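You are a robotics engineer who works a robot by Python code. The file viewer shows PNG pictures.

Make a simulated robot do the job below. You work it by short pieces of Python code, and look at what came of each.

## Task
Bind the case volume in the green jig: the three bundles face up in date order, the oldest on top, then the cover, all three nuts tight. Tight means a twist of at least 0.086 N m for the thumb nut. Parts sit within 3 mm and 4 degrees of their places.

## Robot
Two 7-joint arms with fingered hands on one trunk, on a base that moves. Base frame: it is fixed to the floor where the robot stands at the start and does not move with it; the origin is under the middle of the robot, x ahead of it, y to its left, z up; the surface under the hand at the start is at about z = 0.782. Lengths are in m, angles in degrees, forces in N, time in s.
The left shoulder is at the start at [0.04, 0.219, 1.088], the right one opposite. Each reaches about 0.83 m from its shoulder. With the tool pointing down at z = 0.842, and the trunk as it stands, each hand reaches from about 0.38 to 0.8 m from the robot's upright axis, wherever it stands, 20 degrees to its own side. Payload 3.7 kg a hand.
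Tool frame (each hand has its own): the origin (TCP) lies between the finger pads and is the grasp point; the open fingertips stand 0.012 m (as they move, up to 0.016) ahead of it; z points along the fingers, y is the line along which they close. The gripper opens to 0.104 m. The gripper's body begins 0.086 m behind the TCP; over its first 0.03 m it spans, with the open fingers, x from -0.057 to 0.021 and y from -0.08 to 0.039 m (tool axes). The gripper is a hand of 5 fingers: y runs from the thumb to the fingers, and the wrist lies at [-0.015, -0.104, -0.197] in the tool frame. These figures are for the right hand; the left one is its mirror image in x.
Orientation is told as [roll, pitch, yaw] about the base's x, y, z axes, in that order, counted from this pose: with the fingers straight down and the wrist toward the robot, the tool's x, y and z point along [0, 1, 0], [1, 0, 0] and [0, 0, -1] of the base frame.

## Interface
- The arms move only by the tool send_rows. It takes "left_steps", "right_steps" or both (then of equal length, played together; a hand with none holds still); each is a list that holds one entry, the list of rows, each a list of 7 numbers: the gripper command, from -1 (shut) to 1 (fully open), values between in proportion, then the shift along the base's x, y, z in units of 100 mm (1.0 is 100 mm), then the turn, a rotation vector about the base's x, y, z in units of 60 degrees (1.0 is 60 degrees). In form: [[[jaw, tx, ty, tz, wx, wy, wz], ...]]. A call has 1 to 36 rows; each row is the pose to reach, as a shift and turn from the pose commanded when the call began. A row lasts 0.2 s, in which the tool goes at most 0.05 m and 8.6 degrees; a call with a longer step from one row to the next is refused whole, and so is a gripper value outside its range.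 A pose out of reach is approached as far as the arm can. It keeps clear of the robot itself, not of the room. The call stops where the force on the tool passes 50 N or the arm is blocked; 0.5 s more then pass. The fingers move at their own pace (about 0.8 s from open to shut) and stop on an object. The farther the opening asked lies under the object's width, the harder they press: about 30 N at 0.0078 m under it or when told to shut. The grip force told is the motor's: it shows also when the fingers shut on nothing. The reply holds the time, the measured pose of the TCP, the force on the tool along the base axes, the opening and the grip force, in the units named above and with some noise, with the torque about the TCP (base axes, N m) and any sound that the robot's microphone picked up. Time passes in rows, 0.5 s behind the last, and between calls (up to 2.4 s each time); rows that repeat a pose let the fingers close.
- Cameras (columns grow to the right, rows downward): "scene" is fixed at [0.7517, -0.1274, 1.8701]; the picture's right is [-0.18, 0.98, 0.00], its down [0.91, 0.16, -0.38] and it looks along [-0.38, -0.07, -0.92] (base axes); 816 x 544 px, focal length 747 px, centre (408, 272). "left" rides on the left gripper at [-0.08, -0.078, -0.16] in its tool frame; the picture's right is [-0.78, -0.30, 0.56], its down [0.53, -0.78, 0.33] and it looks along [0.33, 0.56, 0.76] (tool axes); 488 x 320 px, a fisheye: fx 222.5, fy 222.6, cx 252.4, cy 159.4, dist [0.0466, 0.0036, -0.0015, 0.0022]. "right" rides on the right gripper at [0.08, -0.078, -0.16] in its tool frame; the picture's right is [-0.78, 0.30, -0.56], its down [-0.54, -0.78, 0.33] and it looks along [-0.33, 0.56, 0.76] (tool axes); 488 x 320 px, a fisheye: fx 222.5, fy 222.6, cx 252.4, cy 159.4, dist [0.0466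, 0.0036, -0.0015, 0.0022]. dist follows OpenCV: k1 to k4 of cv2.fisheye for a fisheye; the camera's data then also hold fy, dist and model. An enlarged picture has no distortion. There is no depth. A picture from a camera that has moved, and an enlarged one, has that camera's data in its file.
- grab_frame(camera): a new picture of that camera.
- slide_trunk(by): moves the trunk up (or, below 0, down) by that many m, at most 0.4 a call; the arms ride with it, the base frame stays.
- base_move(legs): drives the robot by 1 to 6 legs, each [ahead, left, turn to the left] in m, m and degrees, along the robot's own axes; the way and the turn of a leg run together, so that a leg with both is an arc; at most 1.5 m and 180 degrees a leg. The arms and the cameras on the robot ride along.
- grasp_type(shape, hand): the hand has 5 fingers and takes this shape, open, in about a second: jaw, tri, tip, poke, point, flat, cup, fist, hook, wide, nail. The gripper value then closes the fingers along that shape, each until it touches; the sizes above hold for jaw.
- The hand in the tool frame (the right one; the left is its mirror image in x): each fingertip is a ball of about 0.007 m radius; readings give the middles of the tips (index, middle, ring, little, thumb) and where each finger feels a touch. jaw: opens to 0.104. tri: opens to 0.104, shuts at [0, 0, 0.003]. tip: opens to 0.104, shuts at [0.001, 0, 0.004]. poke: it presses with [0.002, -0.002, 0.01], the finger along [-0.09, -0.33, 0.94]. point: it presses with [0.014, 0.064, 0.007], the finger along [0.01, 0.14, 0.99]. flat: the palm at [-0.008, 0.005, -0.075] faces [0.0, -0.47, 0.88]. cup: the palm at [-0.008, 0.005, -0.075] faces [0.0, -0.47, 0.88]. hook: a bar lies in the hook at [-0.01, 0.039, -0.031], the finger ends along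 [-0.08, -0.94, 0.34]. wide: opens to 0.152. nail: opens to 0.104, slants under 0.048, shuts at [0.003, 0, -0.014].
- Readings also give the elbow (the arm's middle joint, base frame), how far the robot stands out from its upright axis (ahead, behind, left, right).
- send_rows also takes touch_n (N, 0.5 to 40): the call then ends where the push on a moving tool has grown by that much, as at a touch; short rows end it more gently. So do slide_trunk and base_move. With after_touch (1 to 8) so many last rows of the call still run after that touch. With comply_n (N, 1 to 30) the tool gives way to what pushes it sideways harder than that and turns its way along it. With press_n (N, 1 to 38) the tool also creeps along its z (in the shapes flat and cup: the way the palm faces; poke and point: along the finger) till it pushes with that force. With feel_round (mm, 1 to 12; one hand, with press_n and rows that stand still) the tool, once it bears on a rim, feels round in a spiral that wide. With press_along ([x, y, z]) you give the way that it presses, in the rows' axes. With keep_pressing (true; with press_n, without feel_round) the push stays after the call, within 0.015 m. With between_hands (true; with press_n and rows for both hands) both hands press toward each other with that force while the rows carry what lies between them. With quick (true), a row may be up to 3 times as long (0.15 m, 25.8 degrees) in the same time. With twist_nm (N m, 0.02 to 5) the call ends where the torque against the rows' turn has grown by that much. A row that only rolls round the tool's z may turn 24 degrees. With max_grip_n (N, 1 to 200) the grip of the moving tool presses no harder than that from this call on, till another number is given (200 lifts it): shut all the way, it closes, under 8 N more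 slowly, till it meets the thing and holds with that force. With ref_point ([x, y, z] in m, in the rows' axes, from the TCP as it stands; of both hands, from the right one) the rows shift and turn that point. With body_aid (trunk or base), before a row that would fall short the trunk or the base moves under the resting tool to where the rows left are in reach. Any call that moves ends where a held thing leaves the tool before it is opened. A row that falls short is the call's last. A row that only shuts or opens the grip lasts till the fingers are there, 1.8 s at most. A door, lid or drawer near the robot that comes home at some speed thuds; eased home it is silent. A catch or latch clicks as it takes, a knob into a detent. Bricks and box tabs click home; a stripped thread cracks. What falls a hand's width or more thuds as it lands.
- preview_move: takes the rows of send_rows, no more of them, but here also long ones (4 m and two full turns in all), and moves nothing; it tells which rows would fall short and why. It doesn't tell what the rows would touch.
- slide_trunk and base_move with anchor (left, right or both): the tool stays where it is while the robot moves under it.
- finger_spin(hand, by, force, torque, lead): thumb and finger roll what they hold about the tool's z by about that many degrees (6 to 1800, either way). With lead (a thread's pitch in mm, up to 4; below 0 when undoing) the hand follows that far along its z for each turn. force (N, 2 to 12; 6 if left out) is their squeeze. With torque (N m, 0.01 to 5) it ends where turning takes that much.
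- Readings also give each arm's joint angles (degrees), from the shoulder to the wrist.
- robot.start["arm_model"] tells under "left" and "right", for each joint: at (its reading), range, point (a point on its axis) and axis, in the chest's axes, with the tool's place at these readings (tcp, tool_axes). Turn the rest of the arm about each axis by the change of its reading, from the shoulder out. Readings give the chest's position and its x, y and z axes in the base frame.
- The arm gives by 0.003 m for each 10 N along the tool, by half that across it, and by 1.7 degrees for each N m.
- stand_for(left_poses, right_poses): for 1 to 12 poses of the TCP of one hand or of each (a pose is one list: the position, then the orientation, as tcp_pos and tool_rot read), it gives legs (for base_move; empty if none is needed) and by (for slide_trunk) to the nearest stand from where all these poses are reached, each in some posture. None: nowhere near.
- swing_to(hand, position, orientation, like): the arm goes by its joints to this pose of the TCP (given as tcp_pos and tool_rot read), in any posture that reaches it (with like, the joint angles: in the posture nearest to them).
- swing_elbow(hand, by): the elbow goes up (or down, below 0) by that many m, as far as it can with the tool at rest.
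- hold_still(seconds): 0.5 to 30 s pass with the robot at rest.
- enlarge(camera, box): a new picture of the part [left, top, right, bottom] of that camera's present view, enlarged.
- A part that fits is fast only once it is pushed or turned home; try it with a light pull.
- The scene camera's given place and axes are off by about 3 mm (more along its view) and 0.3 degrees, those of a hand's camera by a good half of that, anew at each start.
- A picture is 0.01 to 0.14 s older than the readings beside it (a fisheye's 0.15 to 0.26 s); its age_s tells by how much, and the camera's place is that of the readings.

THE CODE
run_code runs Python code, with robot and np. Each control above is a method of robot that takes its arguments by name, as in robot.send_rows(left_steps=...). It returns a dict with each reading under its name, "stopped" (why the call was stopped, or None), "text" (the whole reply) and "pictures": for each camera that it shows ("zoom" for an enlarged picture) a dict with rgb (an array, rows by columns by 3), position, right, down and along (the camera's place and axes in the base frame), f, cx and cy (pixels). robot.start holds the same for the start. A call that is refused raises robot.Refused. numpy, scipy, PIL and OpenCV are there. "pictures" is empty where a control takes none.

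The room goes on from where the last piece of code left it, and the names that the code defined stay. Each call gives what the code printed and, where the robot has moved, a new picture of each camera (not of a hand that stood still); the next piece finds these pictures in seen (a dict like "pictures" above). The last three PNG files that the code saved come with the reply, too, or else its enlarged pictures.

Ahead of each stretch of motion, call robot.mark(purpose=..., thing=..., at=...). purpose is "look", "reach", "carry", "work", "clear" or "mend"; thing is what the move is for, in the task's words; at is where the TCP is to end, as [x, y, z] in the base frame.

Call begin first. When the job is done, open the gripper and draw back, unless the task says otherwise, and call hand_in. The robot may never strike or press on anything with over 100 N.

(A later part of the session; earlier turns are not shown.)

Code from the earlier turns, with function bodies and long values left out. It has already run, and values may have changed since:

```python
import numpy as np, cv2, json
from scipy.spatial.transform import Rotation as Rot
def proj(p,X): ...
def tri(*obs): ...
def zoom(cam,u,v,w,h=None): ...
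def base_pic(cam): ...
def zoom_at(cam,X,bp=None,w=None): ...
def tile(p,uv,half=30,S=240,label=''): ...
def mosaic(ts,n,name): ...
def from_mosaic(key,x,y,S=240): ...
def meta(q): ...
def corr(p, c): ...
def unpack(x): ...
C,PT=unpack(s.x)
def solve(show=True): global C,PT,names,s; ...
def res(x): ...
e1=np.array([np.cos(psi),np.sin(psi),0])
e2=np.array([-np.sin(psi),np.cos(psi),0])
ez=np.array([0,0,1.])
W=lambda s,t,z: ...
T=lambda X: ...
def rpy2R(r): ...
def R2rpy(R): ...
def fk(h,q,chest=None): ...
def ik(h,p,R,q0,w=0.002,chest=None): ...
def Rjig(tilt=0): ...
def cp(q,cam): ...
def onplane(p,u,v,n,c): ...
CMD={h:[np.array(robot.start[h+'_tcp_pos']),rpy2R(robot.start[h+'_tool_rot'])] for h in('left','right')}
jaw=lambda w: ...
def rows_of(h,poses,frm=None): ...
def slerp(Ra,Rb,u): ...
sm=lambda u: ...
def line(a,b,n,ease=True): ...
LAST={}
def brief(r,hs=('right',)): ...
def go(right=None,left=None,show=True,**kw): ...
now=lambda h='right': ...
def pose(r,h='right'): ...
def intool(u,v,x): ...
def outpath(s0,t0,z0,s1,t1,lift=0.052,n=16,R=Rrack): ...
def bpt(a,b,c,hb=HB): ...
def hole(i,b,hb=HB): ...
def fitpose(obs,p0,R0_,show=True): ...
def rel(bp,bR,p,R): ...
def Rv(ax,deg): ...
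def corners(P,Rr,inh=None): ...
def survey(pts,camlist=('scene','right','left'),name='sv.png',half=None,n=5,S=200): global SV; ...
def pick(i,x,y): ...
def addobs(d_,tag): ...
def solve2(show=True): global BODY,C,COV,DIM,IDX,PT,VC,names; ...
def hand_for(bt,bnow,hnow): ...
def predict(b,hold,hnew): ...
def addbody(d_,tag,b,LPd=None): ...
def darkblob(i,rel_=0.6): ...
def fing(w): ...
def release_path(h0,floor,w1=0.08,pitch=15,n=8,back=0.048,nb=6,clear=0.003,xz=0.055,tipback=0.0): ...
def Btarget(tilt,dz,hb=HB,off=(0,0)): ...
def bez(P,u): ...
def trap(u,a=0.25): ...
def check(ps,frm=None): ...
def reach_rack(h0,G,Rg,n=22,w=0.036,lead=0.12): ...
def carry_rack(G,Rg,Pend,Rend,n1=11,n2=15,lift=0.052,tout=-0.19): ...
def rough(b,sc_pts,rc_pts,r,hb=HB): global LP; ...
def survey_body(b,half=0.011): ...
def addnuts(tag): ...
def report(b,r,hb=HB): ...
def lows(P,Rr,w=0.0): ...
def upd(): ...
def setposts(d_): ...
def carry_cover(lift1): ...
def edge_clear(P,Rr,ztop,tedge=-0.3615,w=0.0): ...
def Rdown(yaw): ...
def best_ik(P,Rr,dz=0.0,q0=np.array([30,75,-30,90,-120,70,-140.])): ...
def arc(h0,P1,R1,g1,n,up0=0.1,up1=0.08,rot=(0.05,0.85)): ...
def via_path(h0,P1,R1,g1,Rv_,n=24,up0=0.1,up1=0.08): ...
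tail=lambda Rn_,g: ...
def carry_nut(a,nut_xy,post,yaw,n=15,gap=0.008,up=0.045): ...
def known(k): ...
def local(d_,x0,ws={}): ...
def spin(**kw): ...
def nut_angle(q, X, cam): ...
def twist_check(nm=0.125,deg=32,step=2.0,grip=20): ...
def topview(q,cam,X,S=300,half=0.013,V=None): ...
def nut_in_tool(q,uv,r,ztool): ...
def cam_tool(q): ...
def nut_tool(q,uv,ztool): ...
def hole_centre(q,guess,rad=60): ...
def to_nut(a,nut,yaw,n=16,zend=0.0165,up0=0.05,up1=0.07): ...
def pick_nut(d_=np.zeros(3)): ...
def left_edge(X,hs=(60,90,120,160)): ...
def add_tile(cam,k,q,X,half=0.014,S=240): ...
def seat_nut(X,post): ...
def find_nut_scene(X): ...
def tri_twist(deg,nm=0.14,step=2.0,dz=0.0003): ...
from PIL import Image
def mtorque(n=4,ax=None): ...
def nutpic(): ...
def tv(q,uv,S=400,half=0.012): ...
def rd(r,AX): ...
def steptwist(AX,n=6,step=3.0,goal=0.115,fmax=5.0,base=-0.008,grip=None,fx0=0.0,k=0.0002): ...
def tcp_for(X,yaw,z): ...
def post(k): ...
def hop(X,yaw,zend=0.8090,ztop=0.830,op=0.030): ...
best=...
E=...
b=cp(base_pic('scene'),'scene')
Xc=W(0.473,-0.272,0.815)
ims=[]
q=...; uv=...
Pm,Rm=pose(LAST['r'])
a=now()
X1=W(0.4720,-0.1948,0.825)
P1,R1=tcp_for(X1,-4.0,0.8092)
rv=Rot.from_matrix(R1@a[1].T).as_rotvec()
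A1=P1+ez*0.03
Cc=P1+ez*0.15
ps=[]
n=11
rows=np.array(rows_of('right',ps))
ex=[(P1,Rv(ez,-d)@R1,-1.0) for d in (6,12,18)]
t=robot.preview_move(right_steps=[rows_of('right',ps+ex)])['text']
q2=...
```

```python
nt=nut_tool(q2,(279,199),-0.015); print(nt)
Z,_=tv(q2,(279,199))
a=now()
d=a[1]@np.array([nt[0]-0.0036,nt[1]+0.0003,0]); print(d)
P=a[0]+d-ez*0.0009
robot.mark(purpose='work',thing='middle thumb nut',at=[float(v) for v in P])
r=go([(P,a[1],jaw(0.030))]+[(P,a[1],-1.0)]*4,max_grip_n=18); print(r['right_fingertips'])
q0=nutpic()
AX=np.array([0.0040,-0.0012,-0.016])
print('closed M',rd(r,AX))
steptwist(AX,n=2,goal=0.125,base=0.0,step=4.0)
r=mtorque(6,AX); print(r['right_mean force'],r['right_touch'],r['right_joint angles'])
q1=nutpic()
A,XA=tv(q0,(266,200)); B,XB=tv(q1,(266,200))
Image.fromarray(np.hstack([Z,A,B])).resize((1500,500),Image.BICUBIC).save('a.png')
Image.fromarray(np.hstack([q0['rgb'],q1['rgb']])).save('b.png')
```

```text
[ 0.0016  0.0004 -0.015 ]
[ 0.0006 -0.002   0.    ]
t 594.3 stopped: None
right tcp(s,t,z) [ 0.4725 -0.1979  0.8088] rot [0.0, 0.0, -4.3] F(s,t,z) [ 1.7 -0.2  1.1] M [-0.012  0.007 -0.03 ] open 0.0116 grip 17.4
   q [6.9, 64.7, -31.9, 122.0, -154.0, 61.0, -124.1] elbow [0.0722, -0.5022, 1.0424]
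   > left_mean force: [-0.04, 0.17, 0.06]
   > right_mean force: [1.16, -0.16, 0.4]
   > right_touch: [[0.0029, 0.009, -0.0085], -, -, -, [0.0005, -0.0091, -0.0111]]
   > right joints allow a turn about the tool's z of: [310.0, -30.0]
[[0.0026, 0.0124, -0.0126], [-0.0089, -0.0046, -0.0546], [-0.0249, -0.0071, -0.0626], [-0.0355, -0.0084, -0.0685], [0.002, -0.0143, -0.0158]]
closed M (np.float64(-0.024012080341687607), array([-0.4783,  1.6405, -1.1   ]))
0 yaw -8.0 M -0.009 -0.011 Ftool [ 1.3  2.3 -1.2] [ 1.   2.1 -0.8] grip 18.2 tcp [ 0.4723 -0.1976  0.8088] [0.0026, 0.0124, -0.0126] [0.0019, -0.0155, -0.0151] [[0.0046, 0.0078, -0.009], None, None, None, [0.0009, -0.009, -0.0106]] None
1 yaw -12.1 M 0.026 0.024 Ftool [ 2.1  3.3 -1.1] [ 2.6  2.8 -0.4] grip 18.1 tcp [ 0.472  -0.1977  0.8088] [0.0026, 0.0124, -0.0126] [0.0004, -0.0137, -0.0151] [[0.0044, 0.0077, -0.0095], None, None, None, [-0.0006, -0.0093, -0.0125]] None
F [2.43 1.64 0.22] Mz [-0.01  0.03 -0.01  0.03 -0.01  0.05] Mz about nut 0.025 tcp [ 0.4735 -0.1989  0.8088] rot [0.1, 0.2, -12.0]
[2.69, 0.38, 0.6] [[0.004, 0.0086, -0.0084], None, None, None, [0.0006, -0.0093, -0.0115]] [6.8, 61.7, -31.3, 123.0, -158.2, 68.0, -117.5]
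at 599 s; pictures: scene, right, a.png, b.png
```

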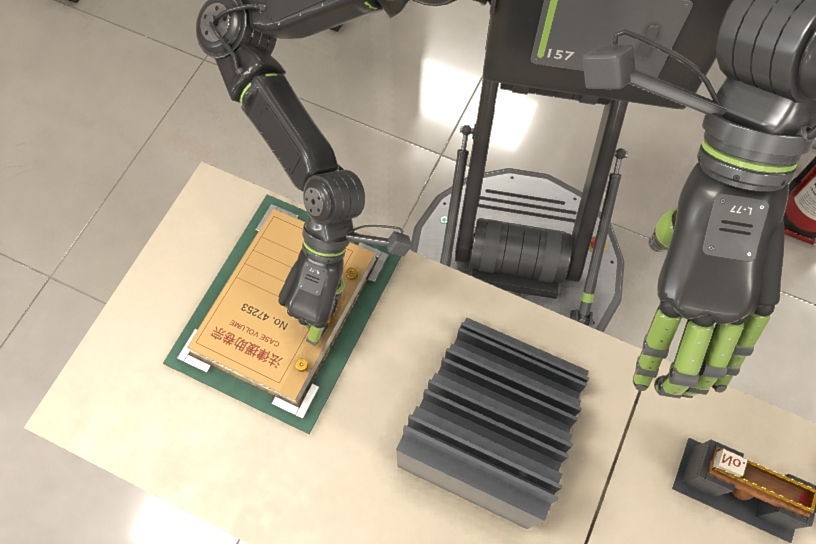

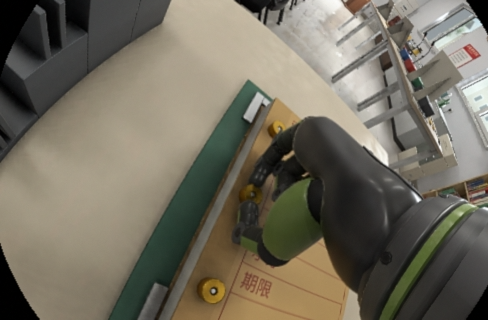

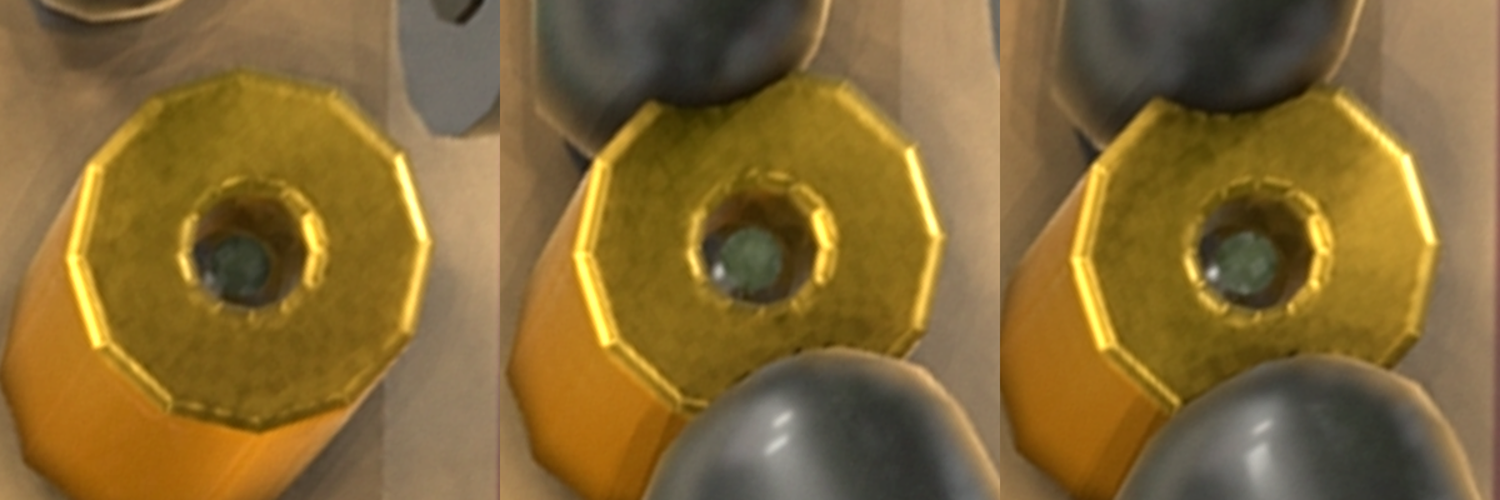

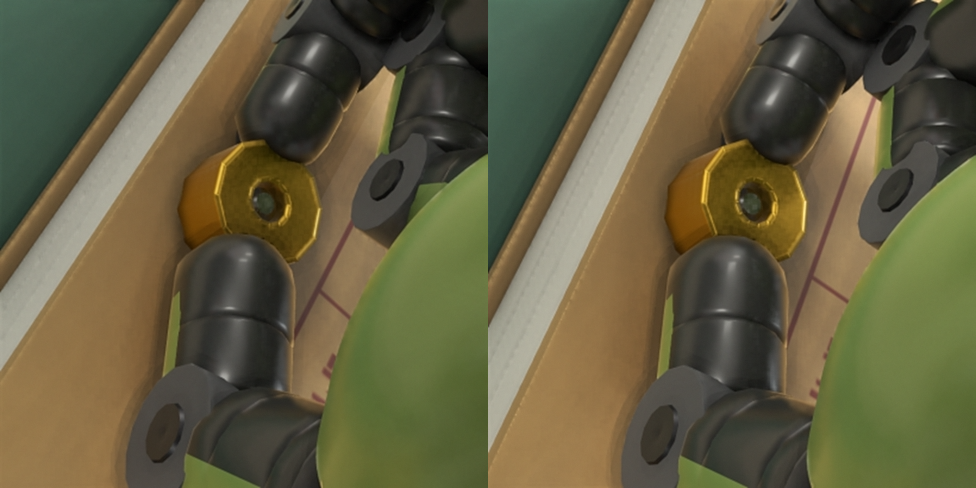

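```python
a=now()
ex=[(a[0],Rv(ez,-d)@a[1],-1.0) for d in (5,10,15,20,25)]
t=robot.preview_move(right_steps=[rows_of('right',ex)])['text'].split('\n')[0]; print(t)
AX=nut_tool(q1,(269,203),-0.016); print(AX)
steptwist(AX,n=4,goal=0.12,base=0.0,step=4.5,fx0=2.3)
r=mtorque(6,AX); print(r['right_mean force'],r['right_touch'],r['right_joint angles'])
q3=nutpic()
C_,_=tv(q3,(266,200))
Image.fromarray(np.hstack([B,C_])).resize((1400,700),Image.BICUBIC).save('a.png')
Image.fromarray(np.hstack([q1['rgb'],q3['rgb']])).save('b.png')
```

```text
every row is in reach
[ 0.0035 -0.0015 -0.016 ]
0 yaw -16.4 M 0.107 0.127 Ftool [1.1 1.5 0.2] [ 1.   1.6 -0.2] grip 18.2 tcp [ 0.4721 -0.1989  0.8079] [0.0026, 0.0124, -0.0126] [0.0014, -0.0149, -0.0142] [[0.0015, 0.0083, -0.0089], None, None, None, [0.0009, -0.0092, -0.0127]] None
1 yaw -21.0 M 0.168 0.086 Ftool [ 1.5  1.8 -0.5] [ 1.6  1.  -0.5] grip 18.1 tcp [ 0.4719 -0.1989  0.8079] [0.0037, 0.0134, -0.012] [0.0011, -0.0143, -0.0156] [[0.0, 0.0081, -0.0093], None, None, None, [-0.0003, -0.0087, -0.0112]] None
F [1.17 0.21 0.6 ] Mz [0.14 0.11 0.09 0.13 0.13 0.11] Mz about nut 0.123 tcp [ 0.4718 -0.1991  0.8079] rot [-0.1, 0.0, -21.0]
[0.9, -0.17, 0.84] [[-0.0004, 0.008, -0.0085], None, None, None, [0.0009, -0.0084, -0.0106]] [7.7, 57.7, -31.5, 123.5, -162.7, 76.6, -110.8]
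at 605 s; pictures: scene, right, a.png, b.png
```

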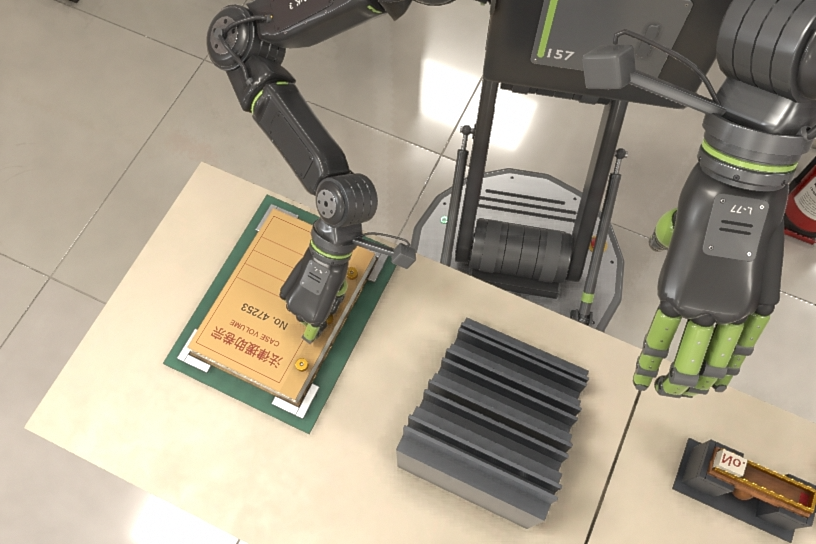

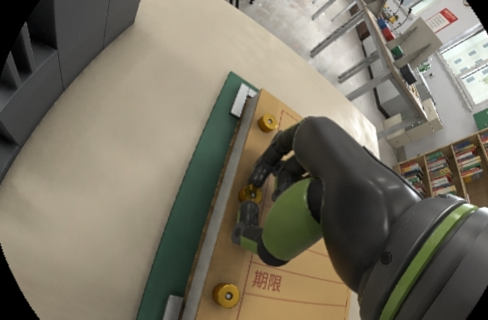

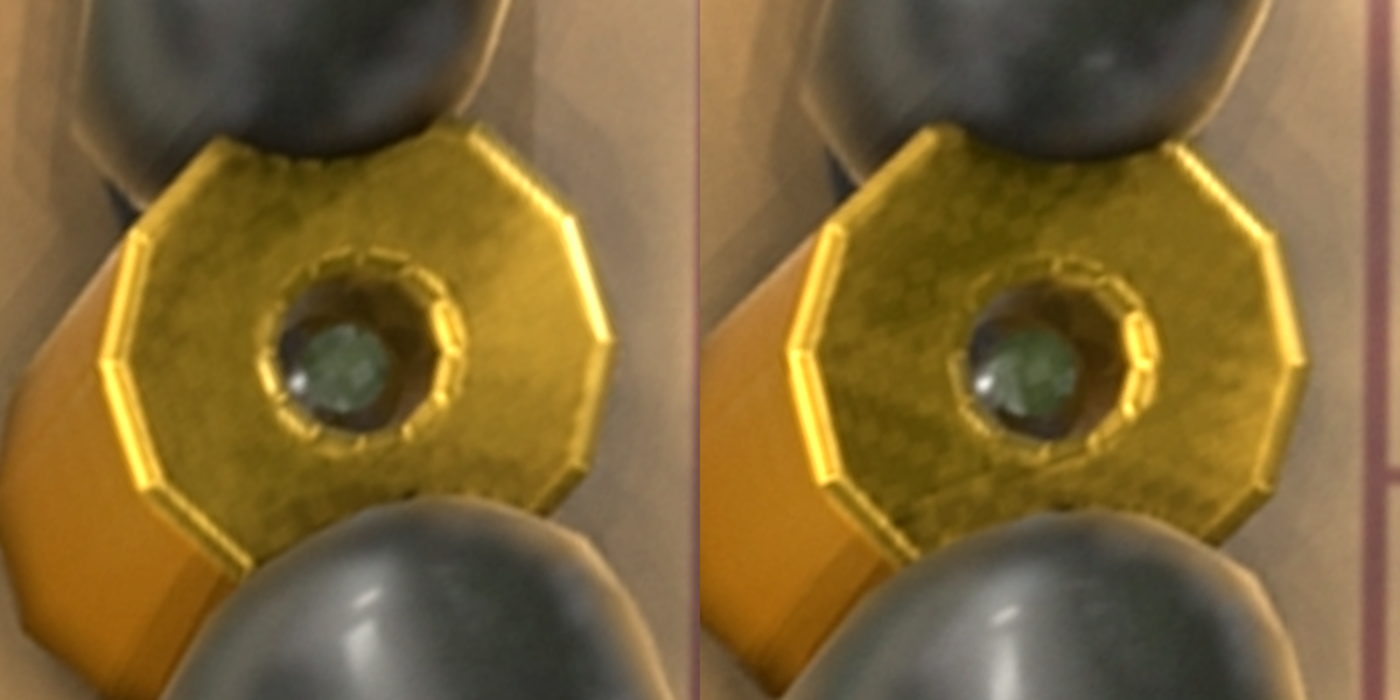

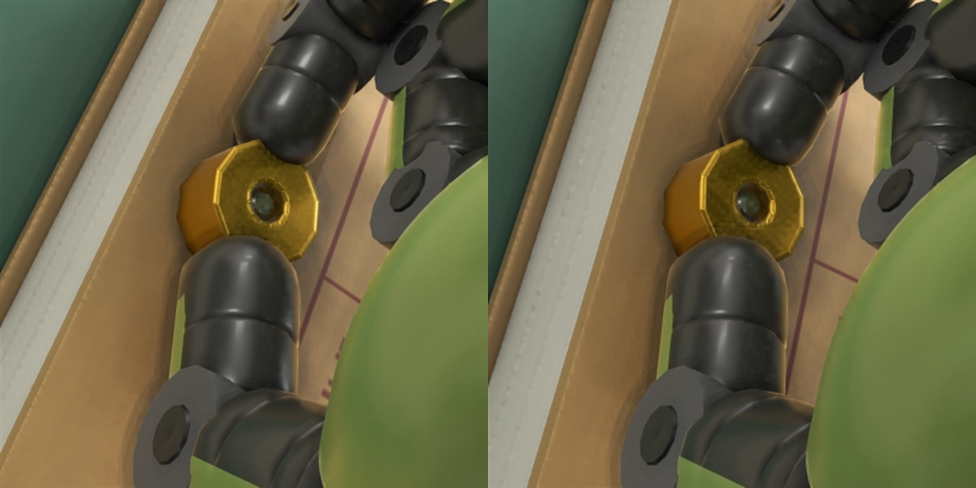

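```python
a=now()
Pe=np.array([0.36,-0.54,0.96]); R1=Rdown(-25); rv=Rot.from_matrix(R1@a[1].T).as_rotvec()
ps=[(a[0]+ez*0.001,a[1],jaw(0.032))]*2+[(a[0]+ez*0.010,a[1],jaw(0.034)),(a[0]+ez*0.028,a[1],jaw(0.04))]
A0=a[0]+ez*0.028; Cc=a[0]+ez*0.14; n=10
for i in range(1,n+1):
    u=np.sin(i/n*np.pi/2)**1.3
    ps.append(((1-u)**2*A0+2*u*(1-u)*Cc+u*u*Pe,Rot.from_rotvec(rv*u).as_matrix()@a[1],1.0))
rows=np.array(rows_of('right',ps)); st=np.linalg.norm(np.diff(rows[:,1:4],axis=0),axis=1)*100
t=robot.preview_move(right_steps=[rows.tolist()])['text'].split('\n')[0]; print(np.round(st),t)
if t.startswith('every') and st.max()<49:
    robot.mark(purpose='clear',thing='case volume',at=[float(v) for v in Pe])
    r=go(ps,max_grip_n=200)
    ims=[]
    for k in (0,1,2):
        X=post(k); q=zoom_at('scene',X); im=topview(q,'scene',X,S=450,half=0.014).copy(); cv2.drawMarker(im,(225,225),(255,0,0),cv2.MARKER_CROSS,14,1); ims.append(im)
    Image.fromarray(np.hstack(ims)).save('a.png')
    b=cp(base_pic('scene'),'scene'); Xc=W(0.473,-0.272,0.815); uv=proj(b,Xc)[0]
    q=zoom('scene',uv[0],uv[1],300,300); Image.fromarray(topview(q,'scene',Xc,S=900,half=0.18)).save('b.png')
    s0=robot.start['pictures']['scene']['rgb']; s1=robot.grab_frame(camera='scene')['pictures']['scene']['rgb']
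    Image.fromarray(np.vstack([s0,s1])).save('c.png')
```

```text
[ 0.  9. 18. 19. 26. 30. 34. 39. 40. 38. 32. 21.  7.] every row is in reach
t 608.2 stopped: None
right tcp(s,t,z) [ 0.485  -0.4297  0.9587] rot [0.0, 0.5, -25.1] F(s,t,z) [-0.8 -0.1 -0.5] M [-0.005 -0.022 -0.01 ] open 0.0922 grip 0.1
   q [7.1, 123.2, -43.6, 115.4, -116.2, 20.9, -111.5] elbow [0.0328, -0.4915, 1.3482]
   > right joints allow a turn about the tool's z of: [330.0, -10.0]
at 611 s; pictures: scene, right, a.png, b.png, c.png
```

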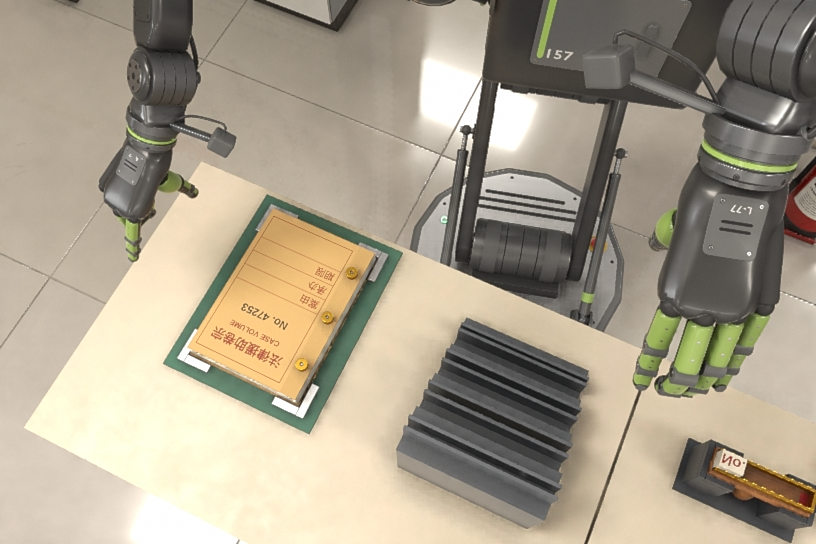

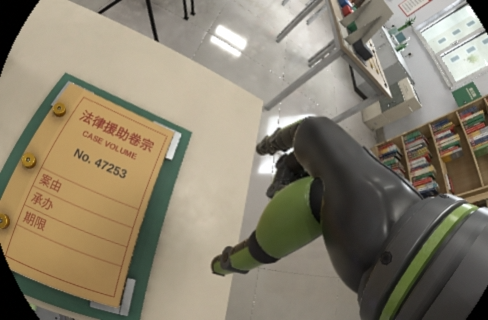

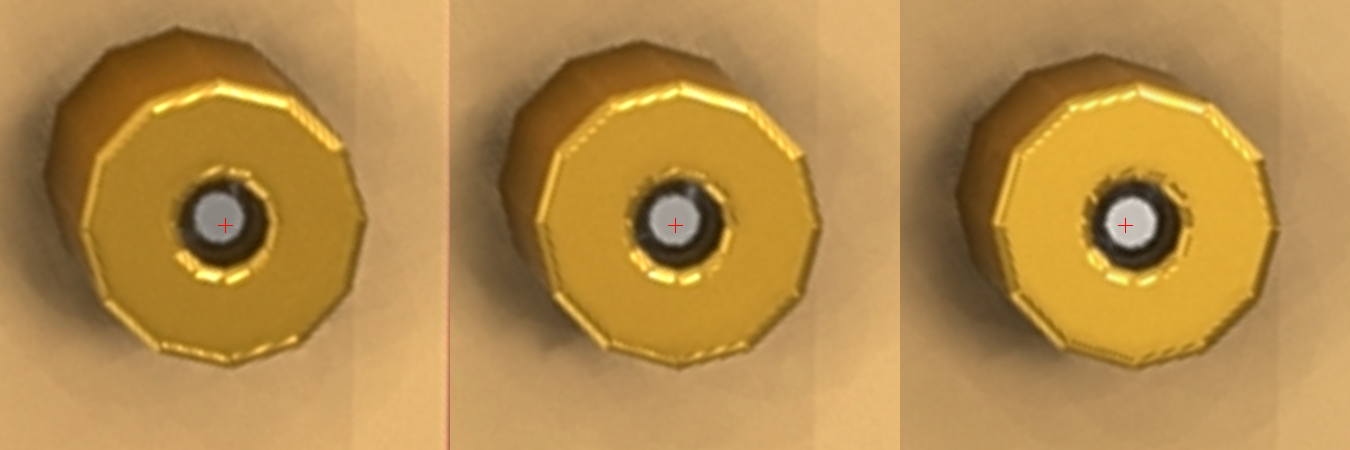

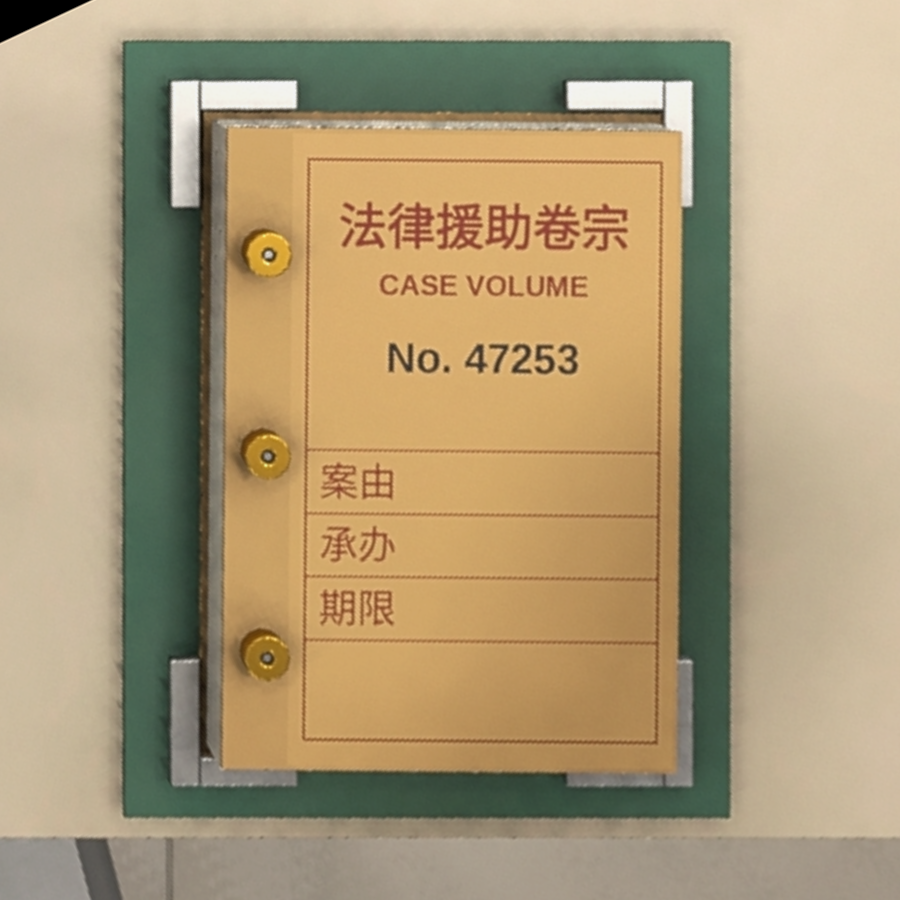

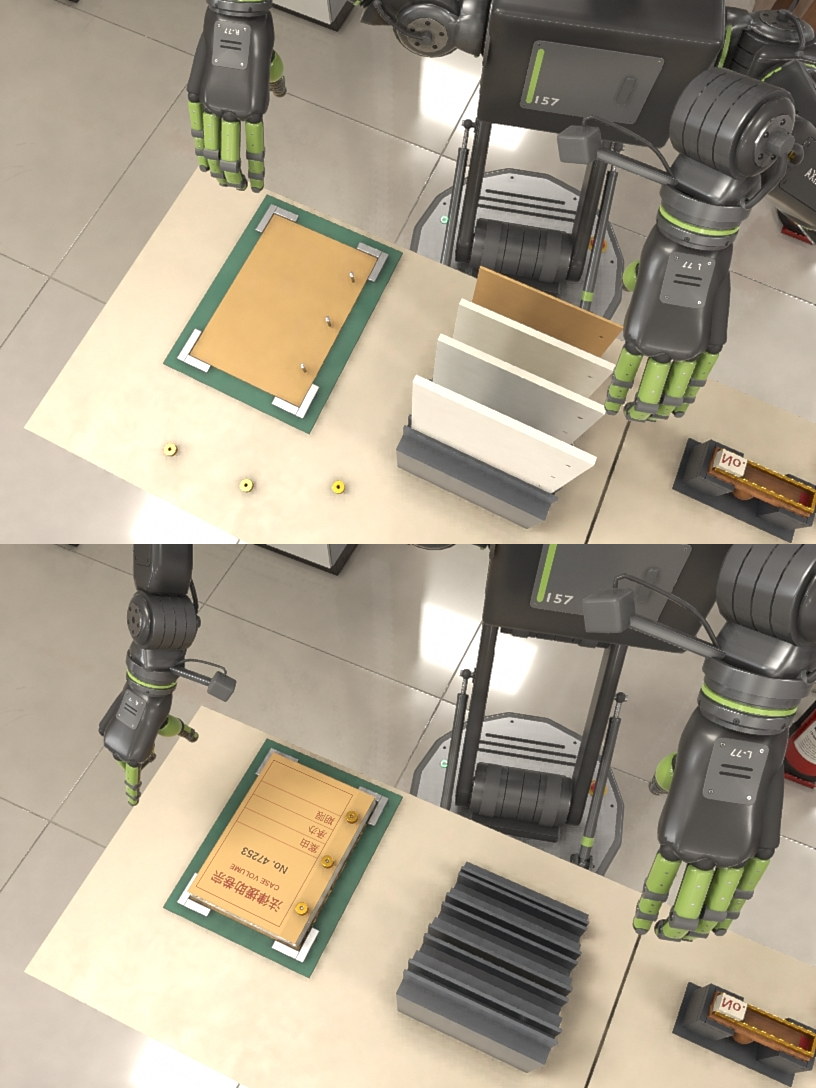

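Request:
hand_in()

```text
Handed in.
```

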